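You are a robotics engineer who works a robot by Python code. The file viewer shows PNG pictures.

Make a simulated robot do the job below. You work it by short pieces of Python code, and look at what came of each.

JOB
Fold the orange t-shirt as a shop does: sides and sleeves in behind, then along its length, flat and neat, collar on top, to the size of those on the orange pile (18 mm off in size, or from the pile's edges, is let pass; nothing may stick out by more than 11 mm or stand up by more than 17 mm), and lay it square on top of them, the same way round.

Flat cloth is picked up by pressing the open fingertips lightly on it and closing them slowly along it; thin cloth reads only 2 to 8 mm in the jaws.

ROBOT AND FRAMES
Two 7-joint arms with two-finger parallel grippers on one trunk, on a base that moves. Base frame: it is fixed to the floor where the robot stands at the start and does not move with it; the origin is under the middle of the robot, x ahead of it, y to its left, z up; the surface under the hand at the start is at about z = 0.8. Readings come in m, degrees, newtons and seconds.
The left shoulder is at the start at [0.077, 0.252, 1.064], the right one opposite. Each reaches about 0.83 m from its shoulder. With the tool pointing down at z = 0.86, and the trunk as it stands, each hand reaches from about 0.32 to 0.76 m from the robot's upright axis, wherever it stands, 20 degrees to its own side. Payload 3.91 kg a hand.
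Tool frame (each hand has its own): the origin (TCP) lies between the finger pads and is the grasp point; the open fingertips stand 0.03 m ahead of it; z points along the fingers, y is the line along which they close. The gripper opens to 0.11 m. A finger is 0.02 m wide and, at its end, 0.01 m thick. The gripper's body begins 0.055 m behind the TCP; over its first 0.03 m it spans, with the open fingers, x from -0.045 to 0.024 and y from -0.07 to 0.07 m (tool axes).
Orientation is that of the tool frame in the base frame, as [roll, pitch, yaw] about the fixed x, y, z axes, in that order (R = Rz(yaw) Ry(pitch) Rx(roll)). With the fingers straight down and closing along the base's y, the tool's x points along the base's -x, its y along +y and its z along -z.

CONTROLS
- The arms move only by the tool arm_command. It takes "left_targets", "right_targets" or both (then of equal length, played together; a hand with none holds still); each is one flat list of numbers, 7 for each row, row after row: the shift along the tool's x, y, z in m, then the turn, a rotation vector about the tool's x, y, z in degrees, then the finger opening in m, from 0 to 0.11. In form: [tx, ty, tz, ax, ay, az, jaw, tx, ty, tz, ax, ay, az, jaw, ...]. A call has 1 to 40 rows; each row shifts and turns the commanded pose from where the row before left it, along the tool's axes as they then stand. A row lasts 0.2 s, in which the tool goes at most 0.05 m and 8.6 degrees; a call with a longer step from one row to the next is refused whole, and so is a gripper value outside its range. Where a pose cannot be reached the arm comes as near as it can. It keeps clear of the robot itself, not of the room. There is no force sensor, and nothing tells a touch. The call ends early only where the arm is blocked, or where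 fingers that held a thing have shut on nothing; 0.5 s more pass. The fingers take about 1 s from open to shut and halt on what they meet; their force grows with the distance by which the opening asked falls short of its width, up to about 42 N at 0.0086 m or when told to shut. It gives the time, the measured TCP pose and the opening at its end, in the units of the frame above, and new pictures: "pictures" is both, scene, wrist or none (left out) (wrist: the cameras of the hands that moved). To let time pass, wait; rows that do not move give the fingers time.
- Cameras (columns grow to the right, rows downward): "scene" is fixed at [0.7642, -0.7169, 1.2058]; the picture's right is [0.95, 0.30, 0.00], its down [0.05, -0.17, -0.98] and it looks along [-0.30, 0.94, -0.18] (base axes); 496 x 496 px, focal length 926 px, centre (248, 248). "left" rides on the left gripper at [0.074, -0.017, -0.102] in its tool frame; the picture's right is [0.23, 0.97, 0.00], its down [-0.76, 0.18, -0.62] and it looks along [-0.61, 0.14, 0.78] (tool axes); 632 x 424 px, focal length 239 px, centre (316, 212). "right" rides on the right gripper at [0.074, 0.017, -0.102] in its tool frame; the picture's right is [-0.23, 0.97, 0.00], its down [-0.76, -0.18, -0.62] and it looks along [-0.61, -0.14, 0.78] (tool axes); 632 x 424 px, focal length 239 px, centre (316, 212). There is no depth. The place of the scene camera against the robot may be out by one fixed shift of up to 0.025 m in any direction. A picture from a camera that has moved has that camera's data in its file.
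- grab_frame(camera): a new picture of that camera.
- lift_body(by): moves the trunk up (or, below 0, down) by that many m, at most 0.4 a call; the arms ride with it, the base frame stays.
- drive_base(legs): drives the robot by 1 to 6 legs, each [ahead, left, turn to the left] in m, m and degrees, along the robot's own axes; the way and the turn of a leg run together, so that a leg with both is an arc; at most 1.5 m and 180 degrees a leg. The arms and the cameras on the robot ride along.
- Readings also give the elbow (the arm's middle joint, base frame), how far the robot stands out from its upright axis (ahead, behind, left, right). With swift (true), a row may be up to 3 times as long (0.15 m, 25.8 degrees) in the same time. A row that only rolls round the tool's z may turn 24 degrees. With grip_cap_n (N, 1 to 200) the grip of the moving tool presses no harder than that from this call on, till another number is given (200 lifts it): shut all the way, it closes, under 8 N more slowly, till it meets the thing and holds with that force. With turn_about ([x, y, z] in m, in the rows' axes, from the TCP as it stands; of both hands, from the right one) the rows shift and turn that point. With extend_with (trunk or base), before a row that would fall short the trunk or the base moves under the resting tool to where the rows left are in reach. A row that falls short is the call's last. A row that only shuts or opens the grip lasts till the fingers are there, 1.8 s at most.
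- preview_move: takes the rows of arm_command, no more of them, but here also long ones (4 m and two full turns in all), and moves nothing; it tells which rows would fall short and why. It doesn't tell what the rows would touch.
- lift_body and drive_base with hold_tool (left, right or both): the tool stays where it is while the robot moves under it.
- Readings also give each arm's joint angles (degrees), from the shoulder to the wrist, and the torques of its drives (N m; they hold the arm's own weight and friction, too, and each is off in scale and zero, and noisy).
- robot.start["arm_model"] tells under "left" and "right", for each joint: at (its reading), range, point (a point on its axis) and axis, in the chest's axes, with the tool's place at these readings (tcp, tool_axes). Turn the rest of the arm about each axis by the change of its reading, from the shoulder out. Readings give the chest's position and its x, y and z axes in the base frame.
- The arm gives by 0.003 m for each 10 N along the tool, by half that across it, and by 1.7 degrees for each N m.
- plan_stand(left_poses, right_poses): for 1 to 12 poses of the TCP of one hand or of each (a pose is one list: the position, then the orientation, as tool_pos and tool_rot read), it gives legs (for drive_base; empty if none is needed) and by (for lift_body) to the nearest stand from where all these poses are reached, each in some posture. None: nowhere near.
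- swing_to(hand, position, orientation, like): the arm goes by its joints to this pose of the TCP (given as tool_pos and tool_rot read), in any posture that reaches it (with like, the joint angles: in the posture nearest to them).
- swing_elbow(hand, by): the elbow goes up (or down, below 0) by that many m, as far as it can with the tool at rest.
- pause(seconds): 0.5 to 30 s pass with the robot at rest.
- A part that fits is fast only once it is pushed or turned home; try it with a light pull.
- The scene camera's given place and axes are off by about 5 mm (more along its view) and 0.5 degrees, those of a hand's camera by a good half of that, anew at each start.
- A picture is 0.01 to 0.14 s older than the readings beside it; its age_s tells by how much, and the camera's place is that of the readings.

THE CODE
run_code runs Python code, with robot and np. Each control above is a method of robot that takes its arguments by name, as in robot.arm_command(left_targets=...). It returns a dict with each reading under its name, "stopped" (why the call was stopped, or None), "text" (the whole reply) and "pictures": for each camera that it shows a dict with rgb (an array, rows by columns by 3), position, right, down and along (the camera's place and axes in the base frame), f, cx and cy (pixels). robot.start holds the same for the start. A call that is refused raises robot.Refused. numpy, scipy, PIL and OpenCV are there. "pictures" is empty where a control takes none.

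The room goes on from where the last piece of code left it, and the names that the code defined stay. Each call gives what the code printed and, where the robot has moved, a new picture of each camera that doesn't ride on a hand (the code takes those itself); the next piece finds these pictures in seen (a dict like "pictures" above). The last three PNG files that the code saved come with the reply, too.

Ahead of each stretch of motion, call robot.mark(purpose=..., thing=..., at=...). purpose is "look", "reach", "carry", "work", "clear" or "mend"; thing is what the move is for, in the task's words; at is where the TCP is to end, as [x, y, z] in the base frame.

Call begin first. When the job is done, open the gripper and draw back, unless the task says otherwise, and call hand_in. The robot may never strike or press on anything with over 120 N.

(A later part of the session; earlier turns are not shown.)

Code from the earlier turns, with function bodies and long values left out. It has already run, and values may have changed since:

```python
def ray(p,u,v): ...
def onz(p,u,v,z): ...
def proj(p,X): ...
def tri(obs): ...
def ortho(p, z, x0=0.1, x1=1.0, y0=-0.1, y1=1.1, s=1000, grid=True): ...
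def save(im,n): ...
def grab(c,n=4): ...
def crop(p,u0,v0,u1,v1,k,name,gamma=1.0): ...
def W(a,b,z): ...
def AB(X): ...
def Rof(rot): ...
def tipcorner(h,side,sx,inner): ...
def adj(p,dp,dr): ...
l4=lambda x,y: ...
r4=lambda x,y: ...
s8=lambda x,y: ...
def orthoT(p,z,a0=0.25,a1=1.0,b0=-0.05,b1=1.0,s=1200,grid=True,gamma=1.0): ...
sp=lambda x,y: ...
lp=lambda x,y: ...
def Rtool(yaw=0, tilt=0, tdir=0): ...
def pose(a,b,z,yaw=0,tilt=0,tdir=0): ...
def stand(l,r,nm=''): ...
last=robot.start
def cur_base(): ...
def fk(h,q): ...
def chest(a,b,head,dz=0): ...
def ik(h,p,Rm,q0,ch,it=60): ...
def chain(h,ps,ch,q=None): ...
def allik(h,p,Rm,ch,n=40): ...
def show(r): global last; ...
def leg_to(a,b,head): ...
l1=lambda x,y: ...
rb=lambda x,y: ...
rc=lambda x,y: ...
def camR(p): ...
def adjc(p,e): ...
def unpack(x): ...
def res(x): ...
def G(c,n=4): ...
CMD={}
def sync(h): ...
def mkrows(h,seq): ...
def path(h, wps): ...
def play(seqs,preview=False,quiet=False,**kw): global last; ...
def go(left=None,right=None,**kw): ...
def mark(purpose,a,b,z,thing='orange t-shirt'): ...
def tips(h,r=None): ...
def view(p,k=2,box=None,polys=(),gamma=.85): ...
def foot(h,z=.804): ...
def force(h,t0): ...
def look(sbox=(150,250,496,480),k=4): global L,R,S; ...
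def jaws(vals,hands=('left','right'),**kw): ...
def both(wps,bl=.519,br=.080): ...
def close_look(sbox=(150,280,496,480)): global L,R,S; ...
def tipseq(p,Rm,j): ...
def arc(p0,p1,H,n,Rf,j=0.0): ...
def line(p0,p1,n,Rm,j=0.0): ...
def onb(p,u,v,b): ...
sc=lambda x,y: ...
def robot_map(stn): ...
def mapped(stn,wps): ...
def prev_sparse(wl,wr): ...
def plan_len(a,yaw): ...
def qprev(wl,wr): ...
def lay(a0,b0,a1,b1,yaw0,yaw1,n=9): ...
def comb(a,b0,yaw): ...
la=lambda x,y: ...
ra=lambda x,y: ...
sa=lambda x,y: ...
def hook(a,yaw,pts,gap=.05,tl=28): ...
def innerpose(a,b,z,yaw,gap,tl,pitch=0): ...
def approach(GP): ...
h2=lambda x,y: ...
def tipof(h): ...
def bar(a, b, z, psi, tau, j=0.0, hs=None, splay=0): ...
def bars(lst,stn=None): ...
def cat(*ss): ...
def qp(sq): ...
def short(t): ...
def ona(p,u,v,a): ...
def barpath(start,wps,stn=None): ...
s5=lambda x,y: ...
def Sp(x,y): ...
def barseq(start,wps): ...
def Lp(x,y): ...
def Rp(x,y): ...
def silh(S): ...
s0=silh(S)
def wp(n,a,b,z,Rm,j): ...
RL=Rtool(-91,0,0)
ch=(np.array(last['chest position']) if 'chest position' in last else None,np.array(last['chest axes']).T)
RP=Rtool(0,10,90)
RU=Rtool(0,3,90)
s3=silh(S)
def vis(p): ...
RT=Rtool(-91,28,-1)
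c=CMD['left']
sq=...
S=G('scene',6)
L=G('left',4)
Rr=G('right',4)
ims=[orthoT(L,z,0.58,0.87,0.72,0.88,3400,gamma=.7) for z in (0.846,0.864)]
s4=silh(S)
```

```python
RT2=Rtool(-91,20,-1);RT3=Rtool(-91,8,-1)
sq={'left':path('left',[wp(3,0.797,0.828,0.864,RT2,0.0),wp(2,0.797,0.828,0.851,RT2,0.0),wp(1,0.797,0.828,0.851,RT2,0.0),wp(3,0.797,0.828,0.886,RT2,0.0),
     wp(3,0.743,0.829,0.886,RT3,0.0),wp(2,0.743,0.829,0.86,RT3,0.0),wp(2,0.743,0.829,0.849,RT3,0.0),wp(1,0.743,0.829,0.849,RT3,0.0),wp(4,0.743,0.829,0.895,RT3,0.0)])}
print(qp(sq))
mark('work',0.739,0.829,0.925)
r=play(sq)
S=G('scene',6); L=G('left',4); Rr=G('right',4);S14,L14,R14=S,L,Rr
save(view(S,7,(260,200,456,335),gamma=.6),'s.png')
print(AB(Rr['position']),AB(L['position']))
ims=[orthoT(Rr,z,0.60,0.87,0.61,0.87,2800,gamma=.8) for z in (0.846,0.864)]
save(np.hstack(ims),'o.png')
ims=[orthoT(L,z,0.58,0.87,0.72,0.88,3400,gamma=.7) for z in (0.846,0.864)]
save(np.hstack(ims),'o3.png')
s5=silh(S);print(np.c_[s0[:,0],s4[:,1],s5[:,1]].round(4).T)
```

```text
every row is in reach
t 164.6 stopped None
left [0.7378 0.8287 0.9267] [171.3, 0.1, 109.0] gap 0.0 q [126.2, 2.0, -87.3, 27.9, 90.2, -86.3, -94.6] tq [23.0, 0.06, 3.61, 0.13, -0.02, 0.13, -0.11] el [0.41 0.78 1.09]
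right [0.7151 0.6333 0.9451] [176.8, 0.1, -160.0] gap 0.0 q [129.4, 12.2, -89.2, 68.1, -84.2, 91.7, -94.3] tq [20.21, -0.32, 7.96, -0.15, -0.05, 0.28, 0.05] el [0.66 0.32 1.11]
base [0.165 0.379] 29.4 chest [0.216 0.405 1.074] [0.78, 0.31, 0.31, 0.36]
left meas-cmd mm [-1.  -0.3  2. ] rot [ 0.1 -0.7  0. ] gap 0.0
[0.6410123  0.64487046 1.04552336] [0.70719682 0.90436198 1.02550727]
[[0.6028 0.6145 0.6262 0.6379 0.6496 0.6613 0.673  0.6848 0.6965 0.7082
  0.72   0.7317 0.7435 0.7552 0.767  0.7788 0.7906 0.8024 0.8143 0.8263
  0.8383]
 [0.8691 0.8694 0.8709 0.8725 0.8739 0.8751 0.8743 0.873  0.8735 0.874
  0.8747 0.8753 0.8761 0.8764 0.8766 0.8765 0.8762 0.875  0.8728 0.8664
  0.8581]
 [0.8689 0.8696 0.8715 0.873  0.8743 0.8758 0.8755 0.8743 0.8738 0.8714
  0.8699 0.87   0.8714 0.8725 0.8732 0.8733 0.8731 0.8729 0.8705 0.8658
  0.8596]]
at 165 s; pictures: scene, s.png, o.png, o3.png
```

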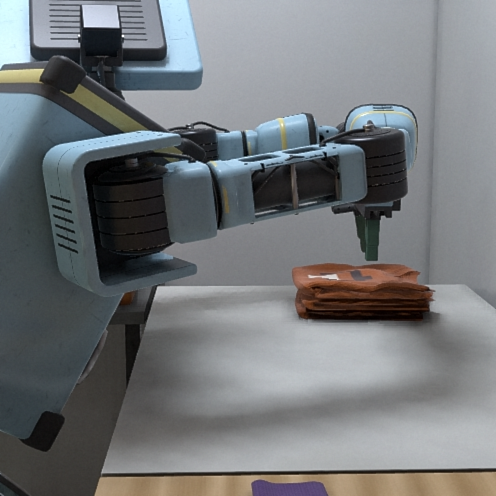

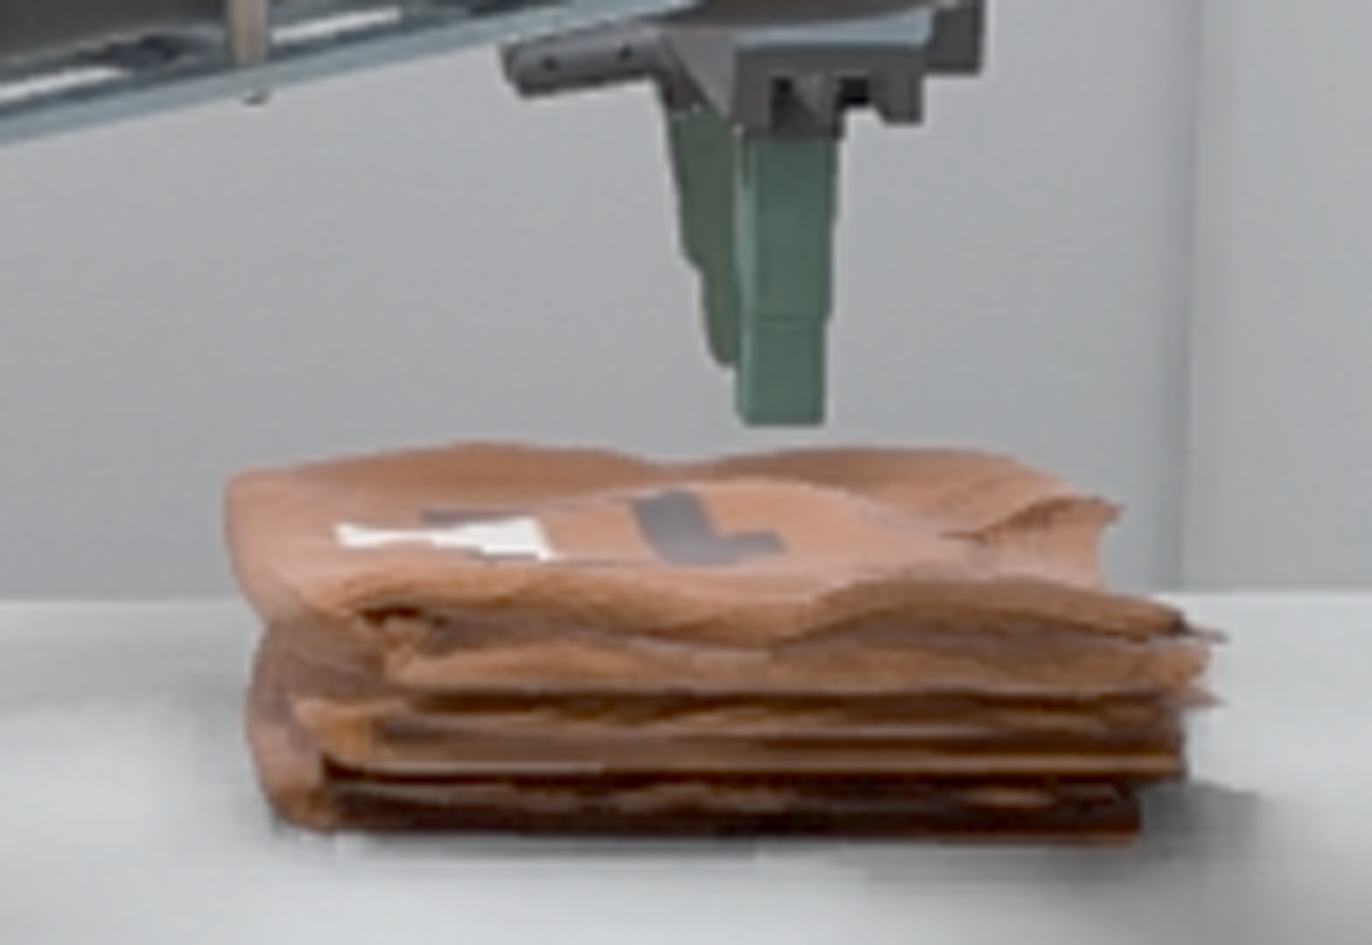

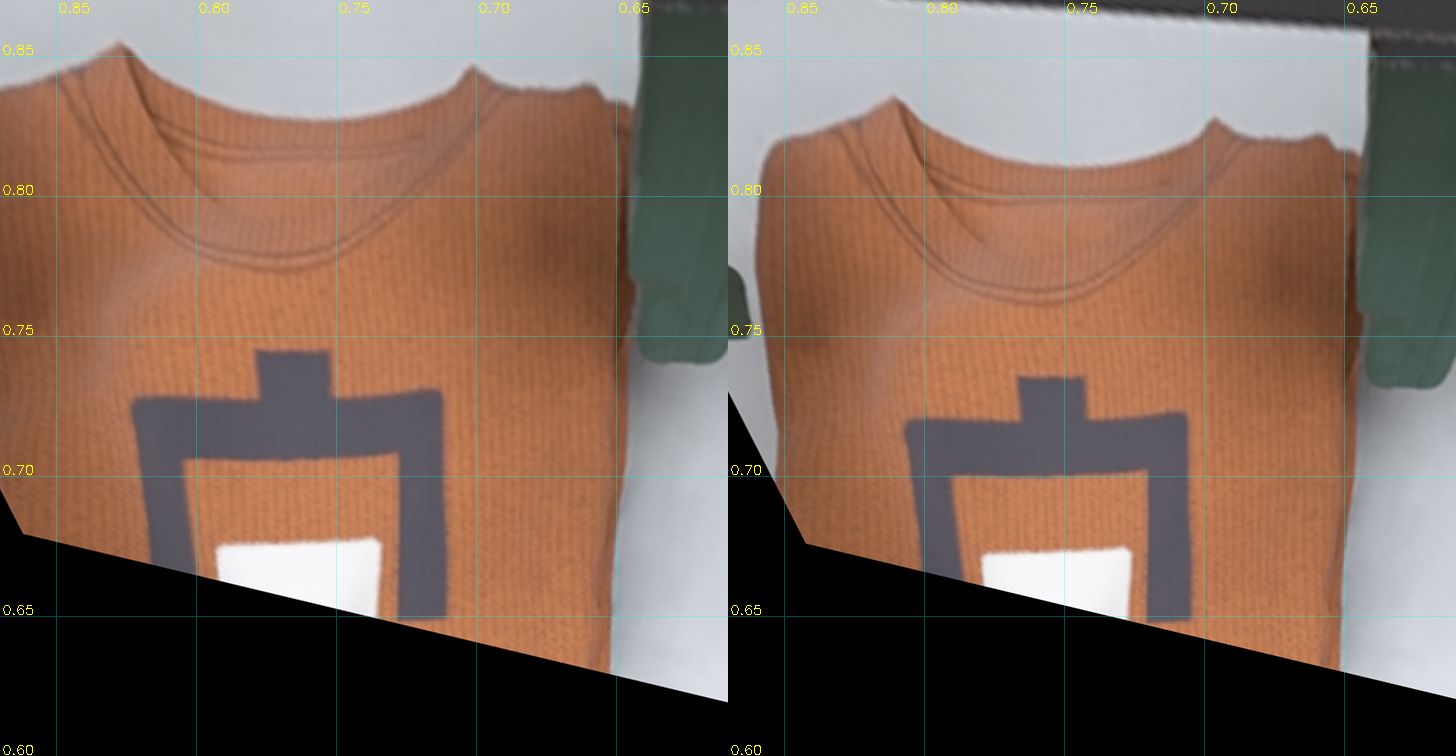

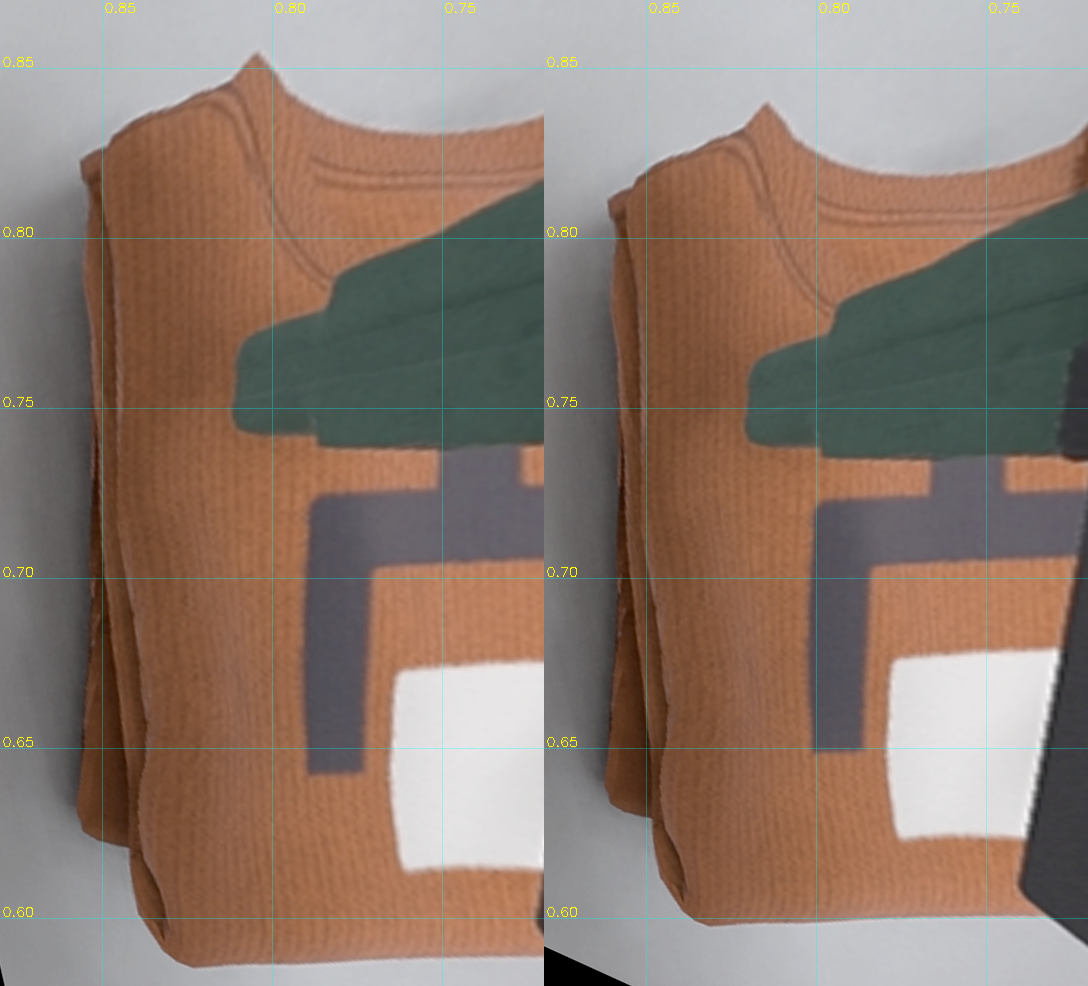

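```python
RT4=Rtool(-91,36,-20)
sq={'left':path('left',[wp(6,0.812,0.876,0.887,RT4,0.0)]),
    'right':path('right',[wp(6,0.805,0.618,0.89,RP,0.0)])}
sq2={'left':sq['left']+line((0.812,0.876,0.887),(0.814,0.874,0.844),3,RT4)}
print(qp(sq2)); print(qp(sq))
```

```text
left hand would fall short: row 6 (row 6: the arm is stretched; short by 0.014 m and 5.0 degrees; the last pose is in reach with the trunk moved by -0.05 m; with extend_with the robot looks for a place from which the rows are in reach)
left hand would fall short: row 6 (row 6: the arm is stretched; short by 0.014 m and 5.0 degrees; the last pose is in reach with the trunk moved by -0.05 m; with extend_with the robot looks for a place from which the rows are in reach)
at 165 s; pictures: scene
```

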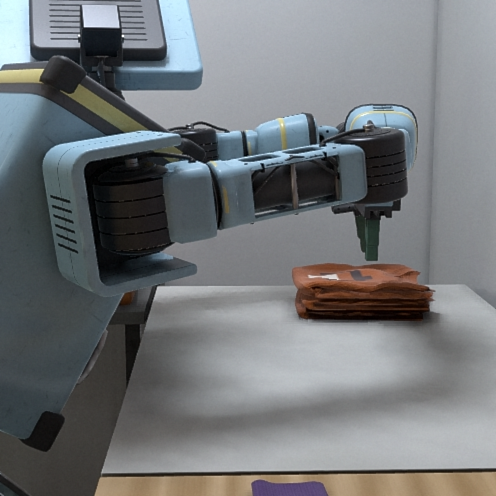

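```python
for tl,td in ((34,-1),(36,-8),(38,-12)):
    RT4=Rtool(-91,tl,td)
    sq={'left':path('left',[wp(3,0.765,0.855,0.892,Rtool(-91,(tl+8)/2+3,td/2),0.0),wp(3,0.810,0.875,0.887,RT4,0.0)])}
    sq2={'left':sq['left']+line((0.810,0.875,0.887),(0.813,0.874,0.844),3,RT4)}
    q,e,er,el=ik('left',sq2['left'][-1][0],RT4,last['left_joint angles'],ch)
    print(tl,td,qp(sq2),q.round(),round(e,4))
```

```text
34 -1 every row is in reach [117.   8. -81.  31.  86. -56. -99.] 0.0
36 -8 every row is in reach [ 115.    8.  -78.   29.   89.  -55. -104.] 0.0
38 -12 every row is in reach [ 115.    9.  -76.   28.   92.  -55. -107.] 0.0
at 165 s; pictures: scene
```

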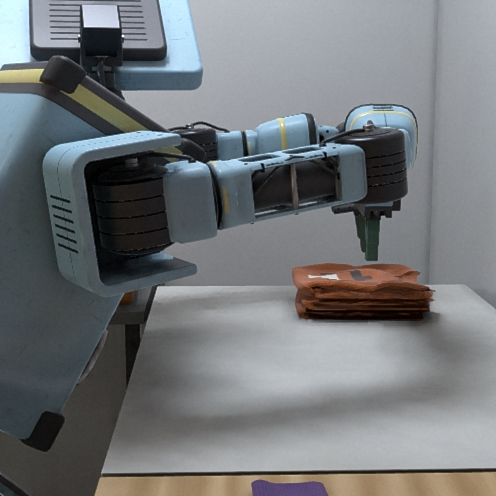

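```python
RT4=Rtool(-91,36,-8)
sq={'left':path('left',[wp(3,0.765,0.855,0.892,Rtool(-91,25,-4),0.0),wp(3,0.810,0.875,0.887,RT4,0.0)]),
    'right':path('right',[wp(6,0.803,0.618,0.89,RP,0.0)])}
print(qp(sq))
mark('reach',0.793,0.877,0.911)
r=play(sq)
S=G('scene',6); L=G('left',4); Rr=G('right',4);S15,L15,R15=S,L,Rr
save(view(S,7,(260,200,456,335),gamma=.6),'s.png')
print(AB(Rr['position']),AB(L['position']))
ims=[orthoT(Rr,z,0.70,0.87,0.61,0.87,2800,gamma=.8) for z in (0.846,0.862)]
save(np.hstack(ims),'o.png')
save(view(L,2,None,gamma=.7),'l.png')
```

```text
every row is in reach
t 166.3 stopped None
left [0.7915 0.8771 0.9141] [143.7, 4.3, 107.8] gap 0.0 q [119.5, 11.2, -80.1, 34.5, 91.2, -57.9, -100.3] tq [23.75, 0.58, 4.28, 1.77, 0.1, 0.61, -0.05] el [0.38 0.83 1.05]
right [0.8039 0.6121 0.9192] [170.0, -0.1, -159.9] gap 0.0 q [125.1, 15.8, -87.6, 56.0, -85.9, 84.9, -110.2] tq [21.35, -0.47, 7.53, 0.77, 0.0, 0.11, 0.11] el [0.67 0.3  1.08]
base [0.165 0.379] 29.4 chest [0.216 0.405 1.075] [0.82, 0.31, 0.36, 0.39]
left meas-cmd mm [-1.  -0.4  2.8] rot [-0.  -0.5  0.2] gap 0.0
right meas-cmd mm [ 0.9 -0.7 -0.3] rot [-0.   0.1  0.1] gap 0.0
[0.73023893 0.61143935 1.02033847] [0.72041455 0.9602939  0.98105531]
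at 166 s; pictures: scene, s.png, o.png, l.png
```

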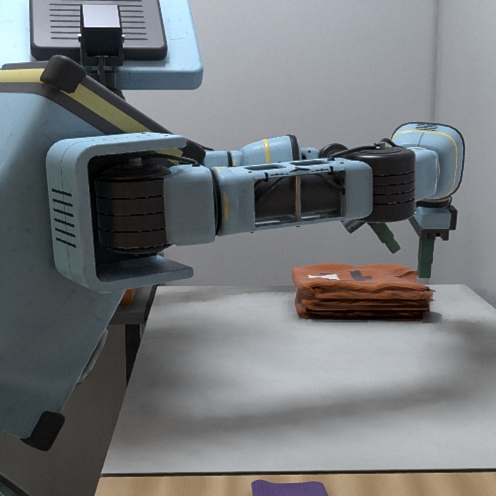

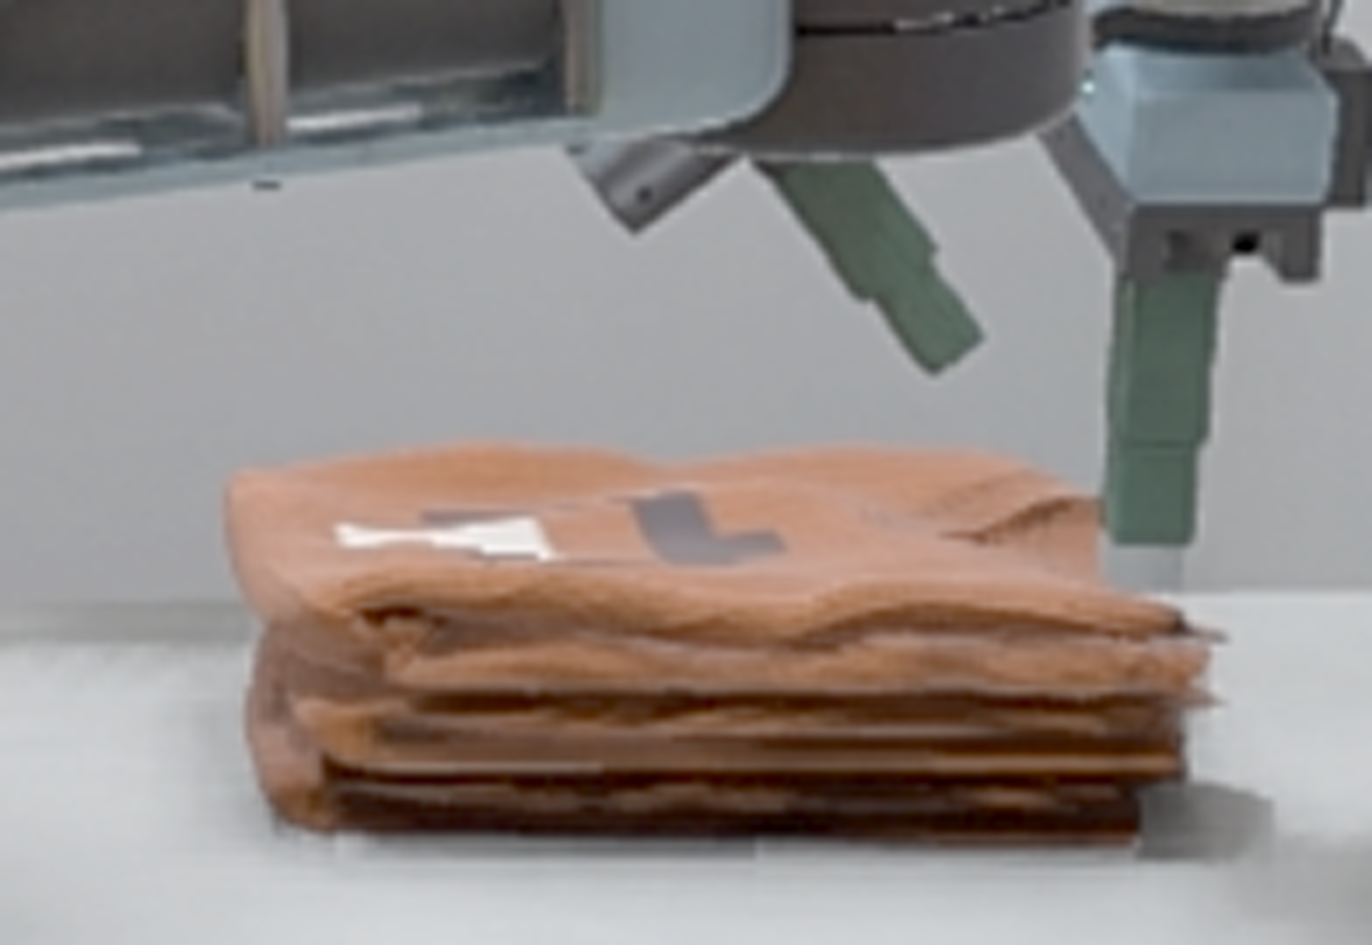

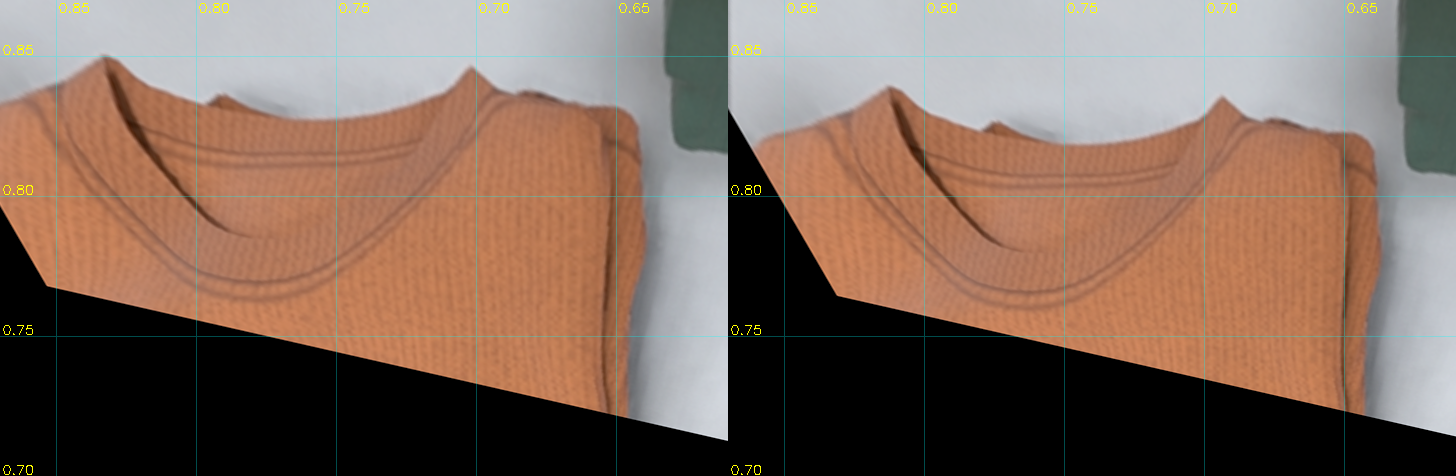

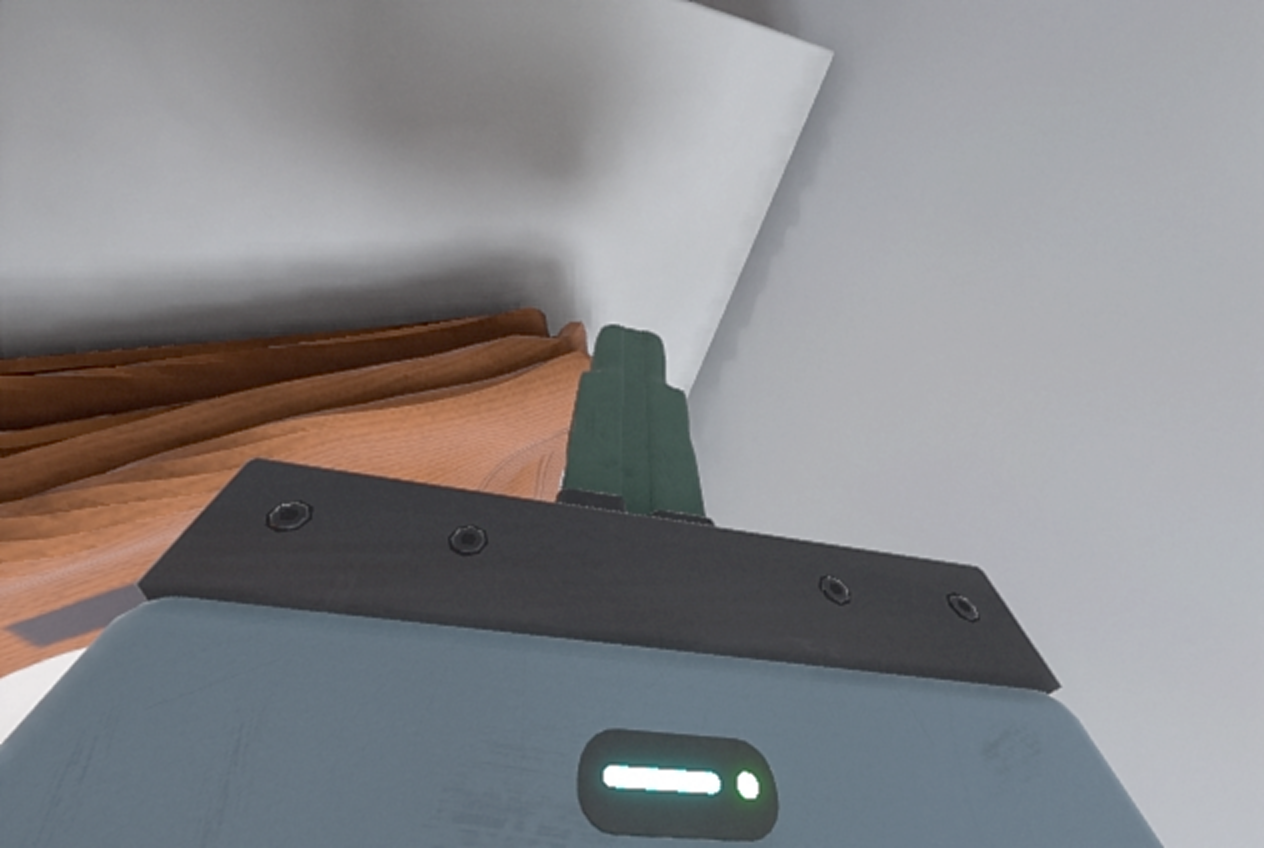

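```python
u,v=proj(L14,W(0.822,0.856,0.846))
X,e=tri([(L14,u,v),(L15,577/2,325/2)]);print(AB(X).round(4),e)
save(view(L15,9,(170,140,310,220),gamma=.55),'l.png')
```

```text
[0.8187 0.8571 0.8501] [array([-0.8, -0.1]), array([0.8, 0. ])]
at 166 s; pictures: l.png
```

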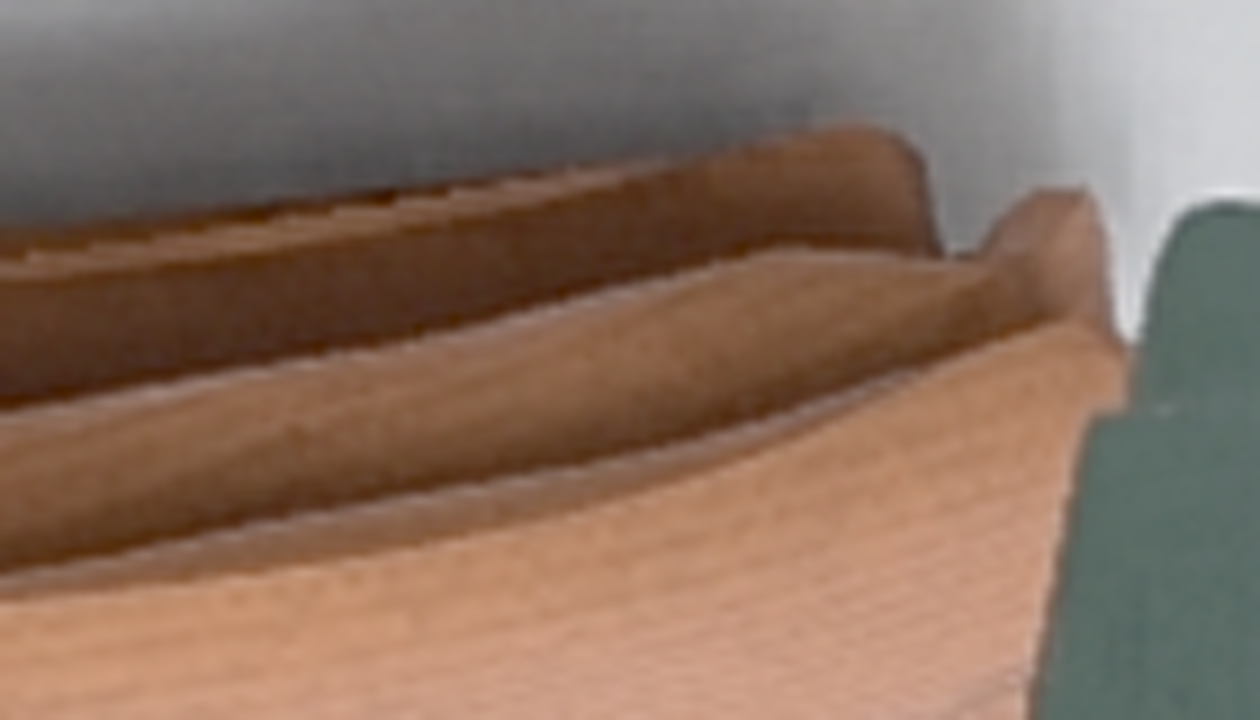

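```python
sq={'left':line((0.810,0.875,0.887),(0.811,0.873,0.844),3,RT4)+line((0.811,0.873,0.844),(0.811,0.853,0.844),4,RT4)+line((0.811,0.853,0.844),(0.811,0.853,0.844),1,RT4),
    'right':line((0.803,0.618,0.89),(0.796,0.622,0.8405),3,RP)+line((0.796,0.622,0.8405),(0.796,0.644,0.8405),4,RP)+line((0.796,0.644,0.8405),(0.796,0.644,0.8405),1,RP)}
c={h:CMD[h] for h in sq}
for h in sq: CMD[h]=list(sq[h][-1])
sq['left']+=path('left',[wp(2,0.810,0.868,0.847,RT4,0.0),wp(3,0.78,0.862,0.893,Rtool(-91,28,-4),0.0),wp(5,0.674,0.83,0.895,RL,0.0)])
sq['right']+=path('right',[wp(2,0.796,0.627,0.843,RP,0.0),wp(3,0.79,0.618,0.885,RP,0.0),wp(5,0.745,0.612,0.91,RP,0.0)])
CMD.update(c)
print(qp(sq))
mark('work',0.794,0.855,0.868)
r=play({h:s[:8] for h,s in sq.items()},quiet=True)
mark('reach',0.674,0.83,0.925)
r=play({h:s[8:] for h,s in sq.items()})
S=G('scene',6); L=G('left',4); Rr=G('right',4);S16,L16,R16=S,L,Rr
save(view(S,7,(260,200,456,335),gamma=.6),'s.png')
print(AB(Rr['position']),AB(L['position']))
ims=[orthoT(Rr,z,0.64,0.87,0.61,0.87,2800,gamma=.8) for z in (0.846,0.862)]
save(np.hstack(ims),'o.png')
ims=[orthoT(L,z,0.58,0.87,0.72,0.88,3400,gamma=.7) for z in (0.848,0.864)]
save(np.hstack(ims),'o3.png')
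s6=silh(S);print(np.c_[s0[:,0],s5[:,1],s6[:,1]].round(4).T)
```

```text
every row is in reach
left meas-cmd mm [-0.5 -0.3  2.9] rot [ 0.2 -0.6  0.2] gap 0.0
right meas-cmd mm [ 0.4 -0.2  0.3] rot [0.1 0.1 0.1] gap 0.0
t 170.5 stopped None
left [0.6726 0.8298 0.9259] [179.4, -0.1, 109.2] gap 0.0 q [127.5, 15.3, -90.8, 53.1, 93.6, -93.0, -82.4] tq [22.94, 0.0, 6.14, -0.48, 0.1, -0.13, -0.1] el [0.36 0.85 1.1 ]
right [0.7459 0.6062 0.9394] [169.9, 0.0, -160.0] gap 0.0 q [127.8, 20.8, -88.2, 73.9, -84.7, 85.1, -97.1] tq [20.47, -0.8, 8.71, -0.25, 0.05, 0.25, 0.02] el [0.68 0.27 1.1 ]
base [0.165 0.379] 29.4 chest [0.216 0.405 1.075] [0.73, 0.31, 0.38, 0.41]
left meas-cmd mm [-1.4 -0.2  0.9] rot [ 0.3 -0.5  0.2] gap 0.0
right meas-cmd mm [ 0.9 -0.6 -0.1] rot [0.1 0.  0. ] gap 0.0
[0.67190637 0.60553997 1.04043804] [0.65609308 0.90487524 1.02820465]
[[0.6028 0.6145 0.6262 0.6379 0.6496 0.6613 0.673  0.6848 0.6965 0.7082
  0.72   0.7317 0.7435 0.7552 0.767  0.7788 0.7906 0.8024 0.8143 0.8263
  0.8383]
 [0.8689 0.8696 0.8715 0.873  0.8743 0.8758 0.8755 0.8743 0.8738 0.8714
  0.8699 0.87   0.8714 0.8725 0.8732 0.8733 0.8731 0.8729 0.8705 0.8658
  0.8596]
 [0.8691 0.8701 0.8719 0.8732 0.8747 0.8761 0.8753 0.8745 0.8741 0.8724
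  0.8718 0.8728 0.874  0.8754 0.876  0.8695 0.868  0.8741 0.8732 0.8682
  0.8603]]
at 170 s; pictures: scene, s.png, o.png, o3.png
```

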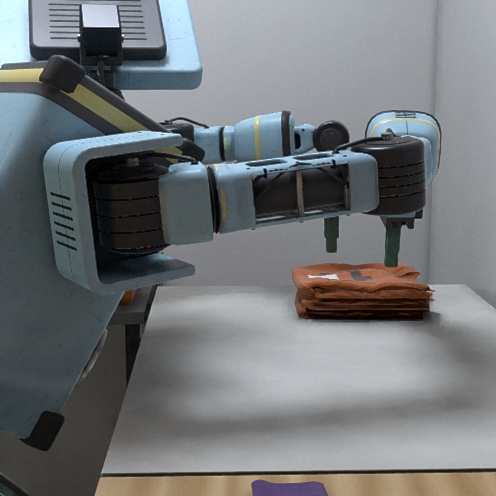

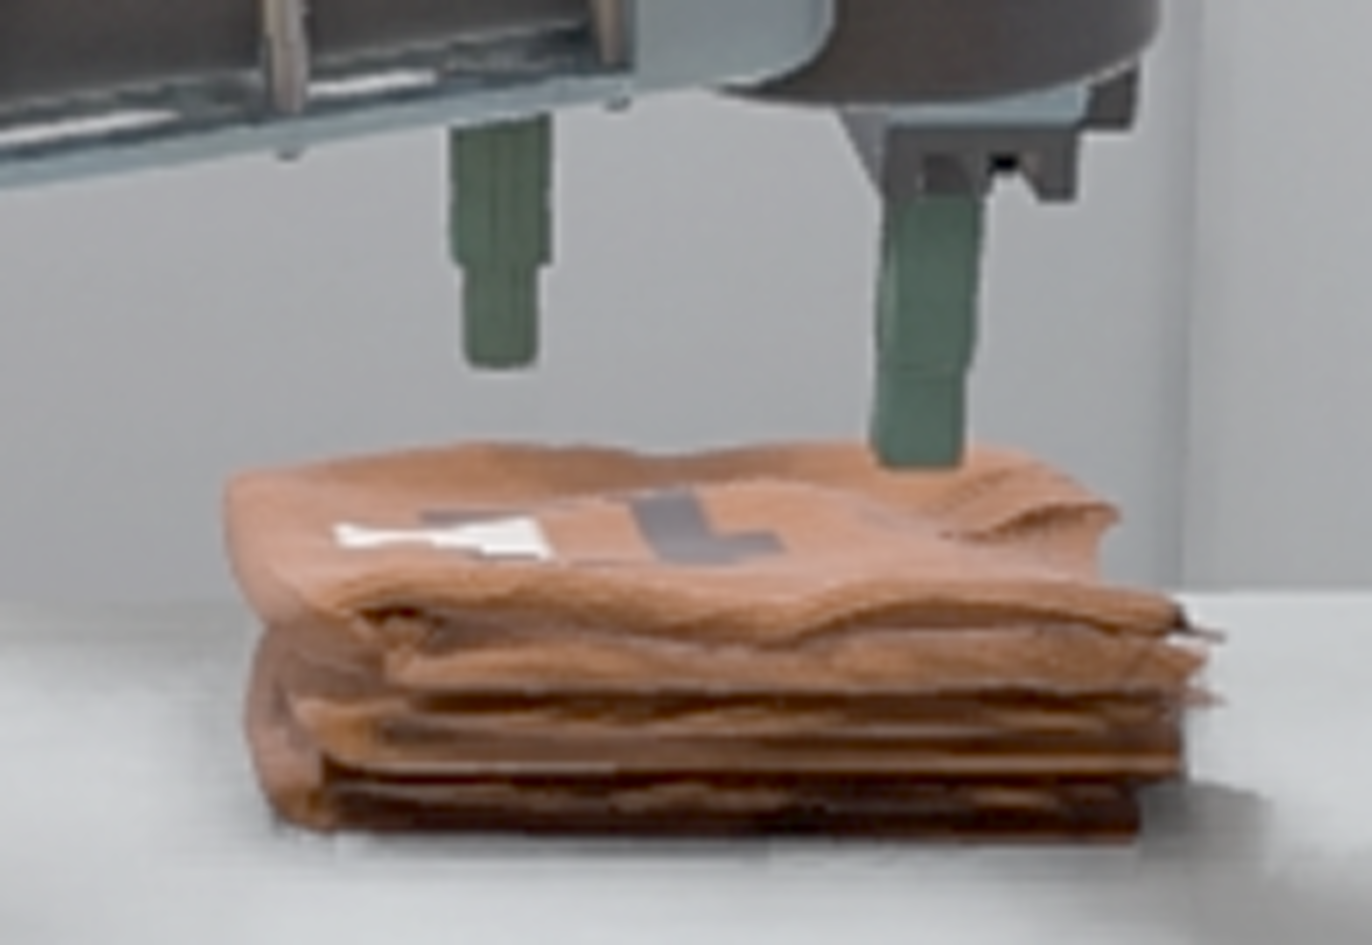

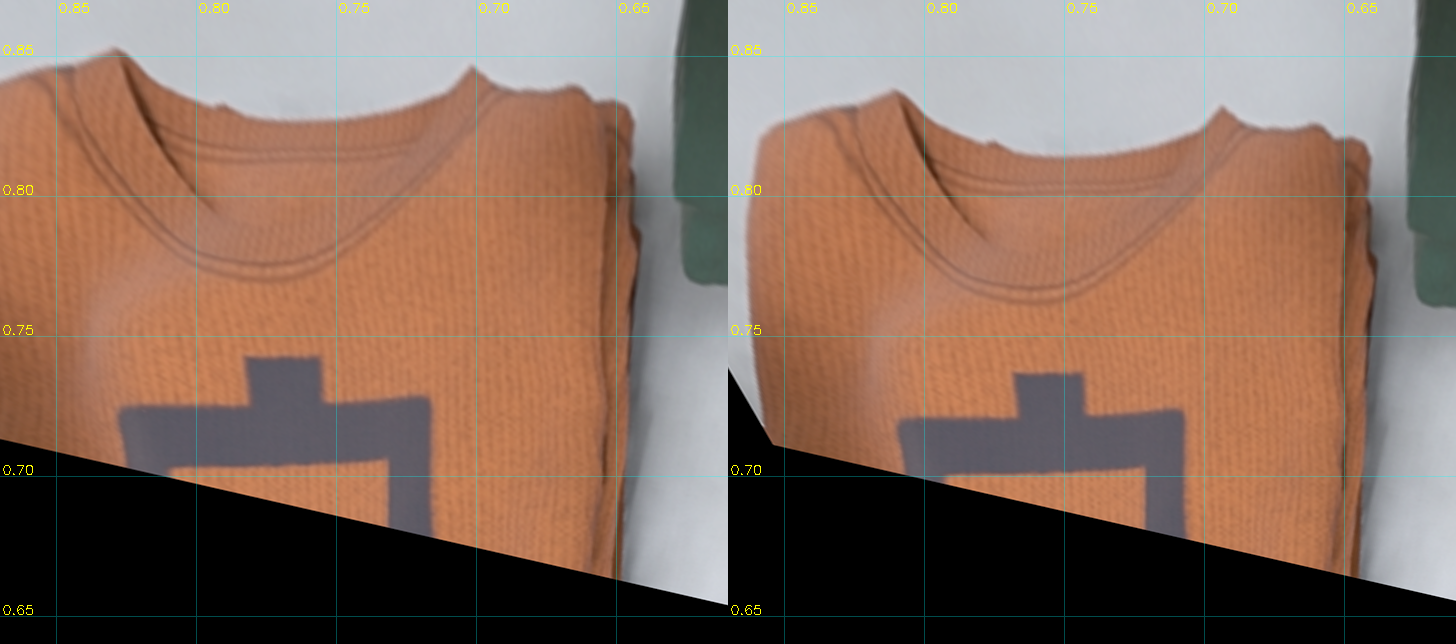

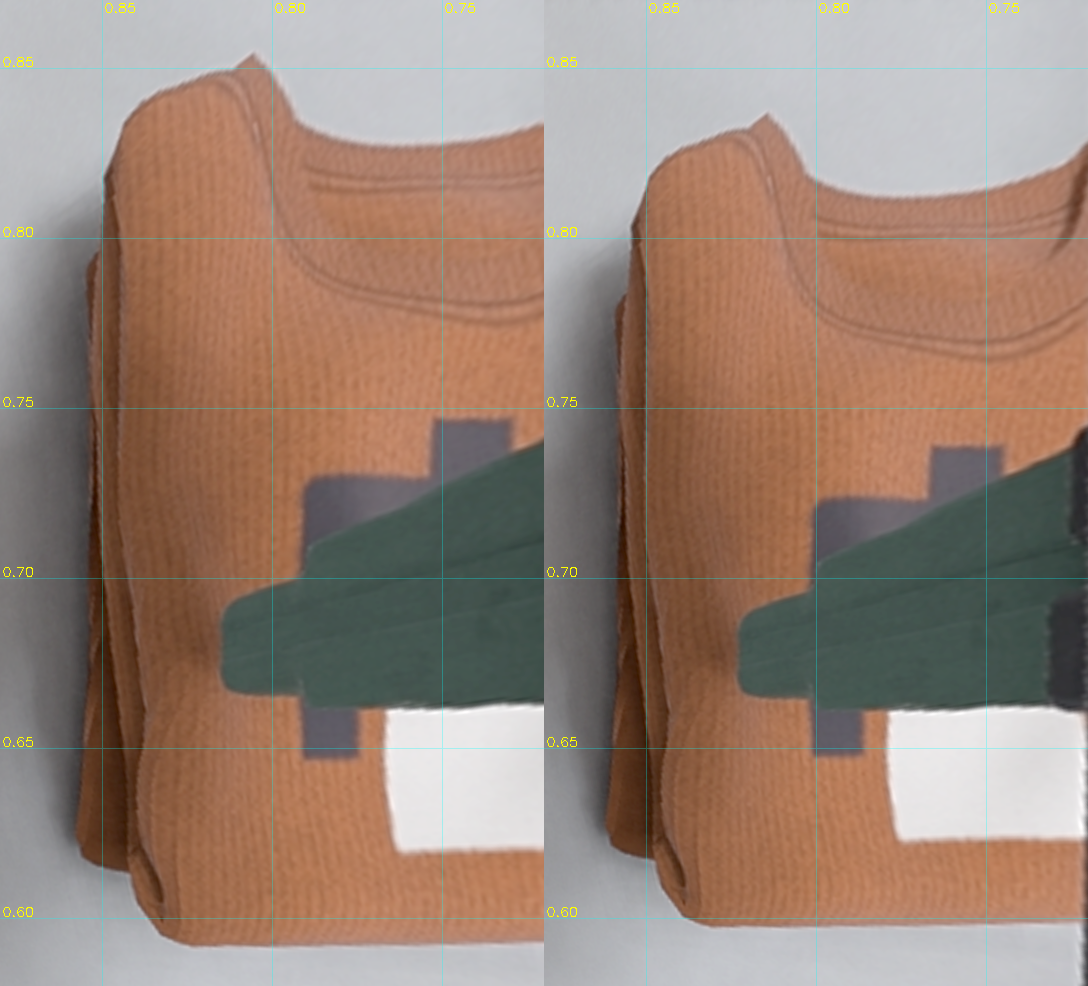

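```python
RL2=Rtool(-91,0,0)
sq={'left':path('left',[wp(4,0.712,0.832,0.888,RL2,0.082),wp(3,0.712,0.832,0.857,RL2,0.082),wp(2,0.712,0.832,0.849,RL2,0.082),wp(1,0.712,0.832,0.849,RL2,0.082),wp(4,0.71,0.832,0.895,RL2,0.082)]),
    'right':path('right',[wp(4,0.662,0.669,0.888,RU,0.0),wp(3,0.662,0.669,0.858,RU,0.0),wp(2,0.662,0.669,0.848,RU,0.0),wp(1,0.662,0.669,0.848,RU,0.0),wp(4,0.662,0.668,0.895,RU,0.0)])}
print(qp(sq))
mark('work',0.71,0.832,0.925)
r=play(sq)
S=G('scene',6); L=G('left',4); Rr=G('right',4);S17,L17,R17=S,L,Rr
save(view(S,7,(260,200,456,335),gamma=.6),'s.png')
print(AB(Rr['position']),AB(L['position']))
ims=[orthoT(Rr,z,0.58,0.87,0.61,0.87,2800,gamma=.8) for z in (0.846,0.862)]
save(np.hstack(ims),'o.png')
ims=[orthoT(L,z,0.58,0.87,0.72,0.88,3400,gamma=.7) for z in (0.848,0.864)]
save(np.hstack(ims),'o3.png')
s7=silh(S);print(np.c_[s0[:,0],s6[:,1],s7[:,1]].round(4).T)
```

```text
every row is in reach
t 173.7 stopped None
left [0.7088 0.8317 0.9272] [179.3, -0.2, 109.1] gap 0.082 q [126.5, 3.2, -88.3, 30.0, 90.4, -94.0, -93.6] tq [22.96, 0.31, 3.71, -0.03, 0.01, -0.04, -0.11] el [0.4  0.79 1.09]
right [0.6623 0.6665 0.9248] [177.0, -0.2, -160.1] gap 0.0 q [127.8, 6.9, -89.8, 70.3, -85.0, 89.7, -86.9] tq [19.99, 0.02, 8.15, -0.55, -0.06, 0.32, 0.04] el [0.65 0.35 1.1 ]
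base [0.165 0.379] 29.4 chest [0.216 0.405 1.075] [0.76, 0.31, 0.31, 0.33]
left meas-cmd mm [-1.2 -0.3  2.2] rot [ 0.4 -0.6  0.1] gap 0.082
right meas-cmd mm [ 0.3  0.  -0.2] rot [-0.1  0.2 -0.1] gap 0.0
[0.58873664 0.67846141 1.0256262 ] [0.69204635 0.90658082 1.02960849]
[[0.6028 0.6145 0.6262 0.6379 0.6496 0.6613 0.673  0.6848 0.6965 0.7082
  0.72   0.7317 0.7435 0.7552 0.767  0.7788 0.7906 0.8024 0.8143 0.8263
  0.8383]
 [0.8691 0.8701 0.8719 0.8732 0.8747 0.8761 0.8753 0.8745 0.8741 0.8724
  0.8718 0.8728 0.874  0.8754 0.876  0.8695 0.868  0.8741 0.8732 0.8682
  0.8603]
 [0.8692 0.8704 0.8722 0.8721 0.8718 0.8718 0.8692 0.8657 0.8697 0.8739
  0.8731 0.8725 0.8725 0.8726 0.8735 0.8743 0.8748 0.874  0.8722 0.8669
  0.8599]]
at 174 s; pictures: scene, s.png, o.png, o3.png
```

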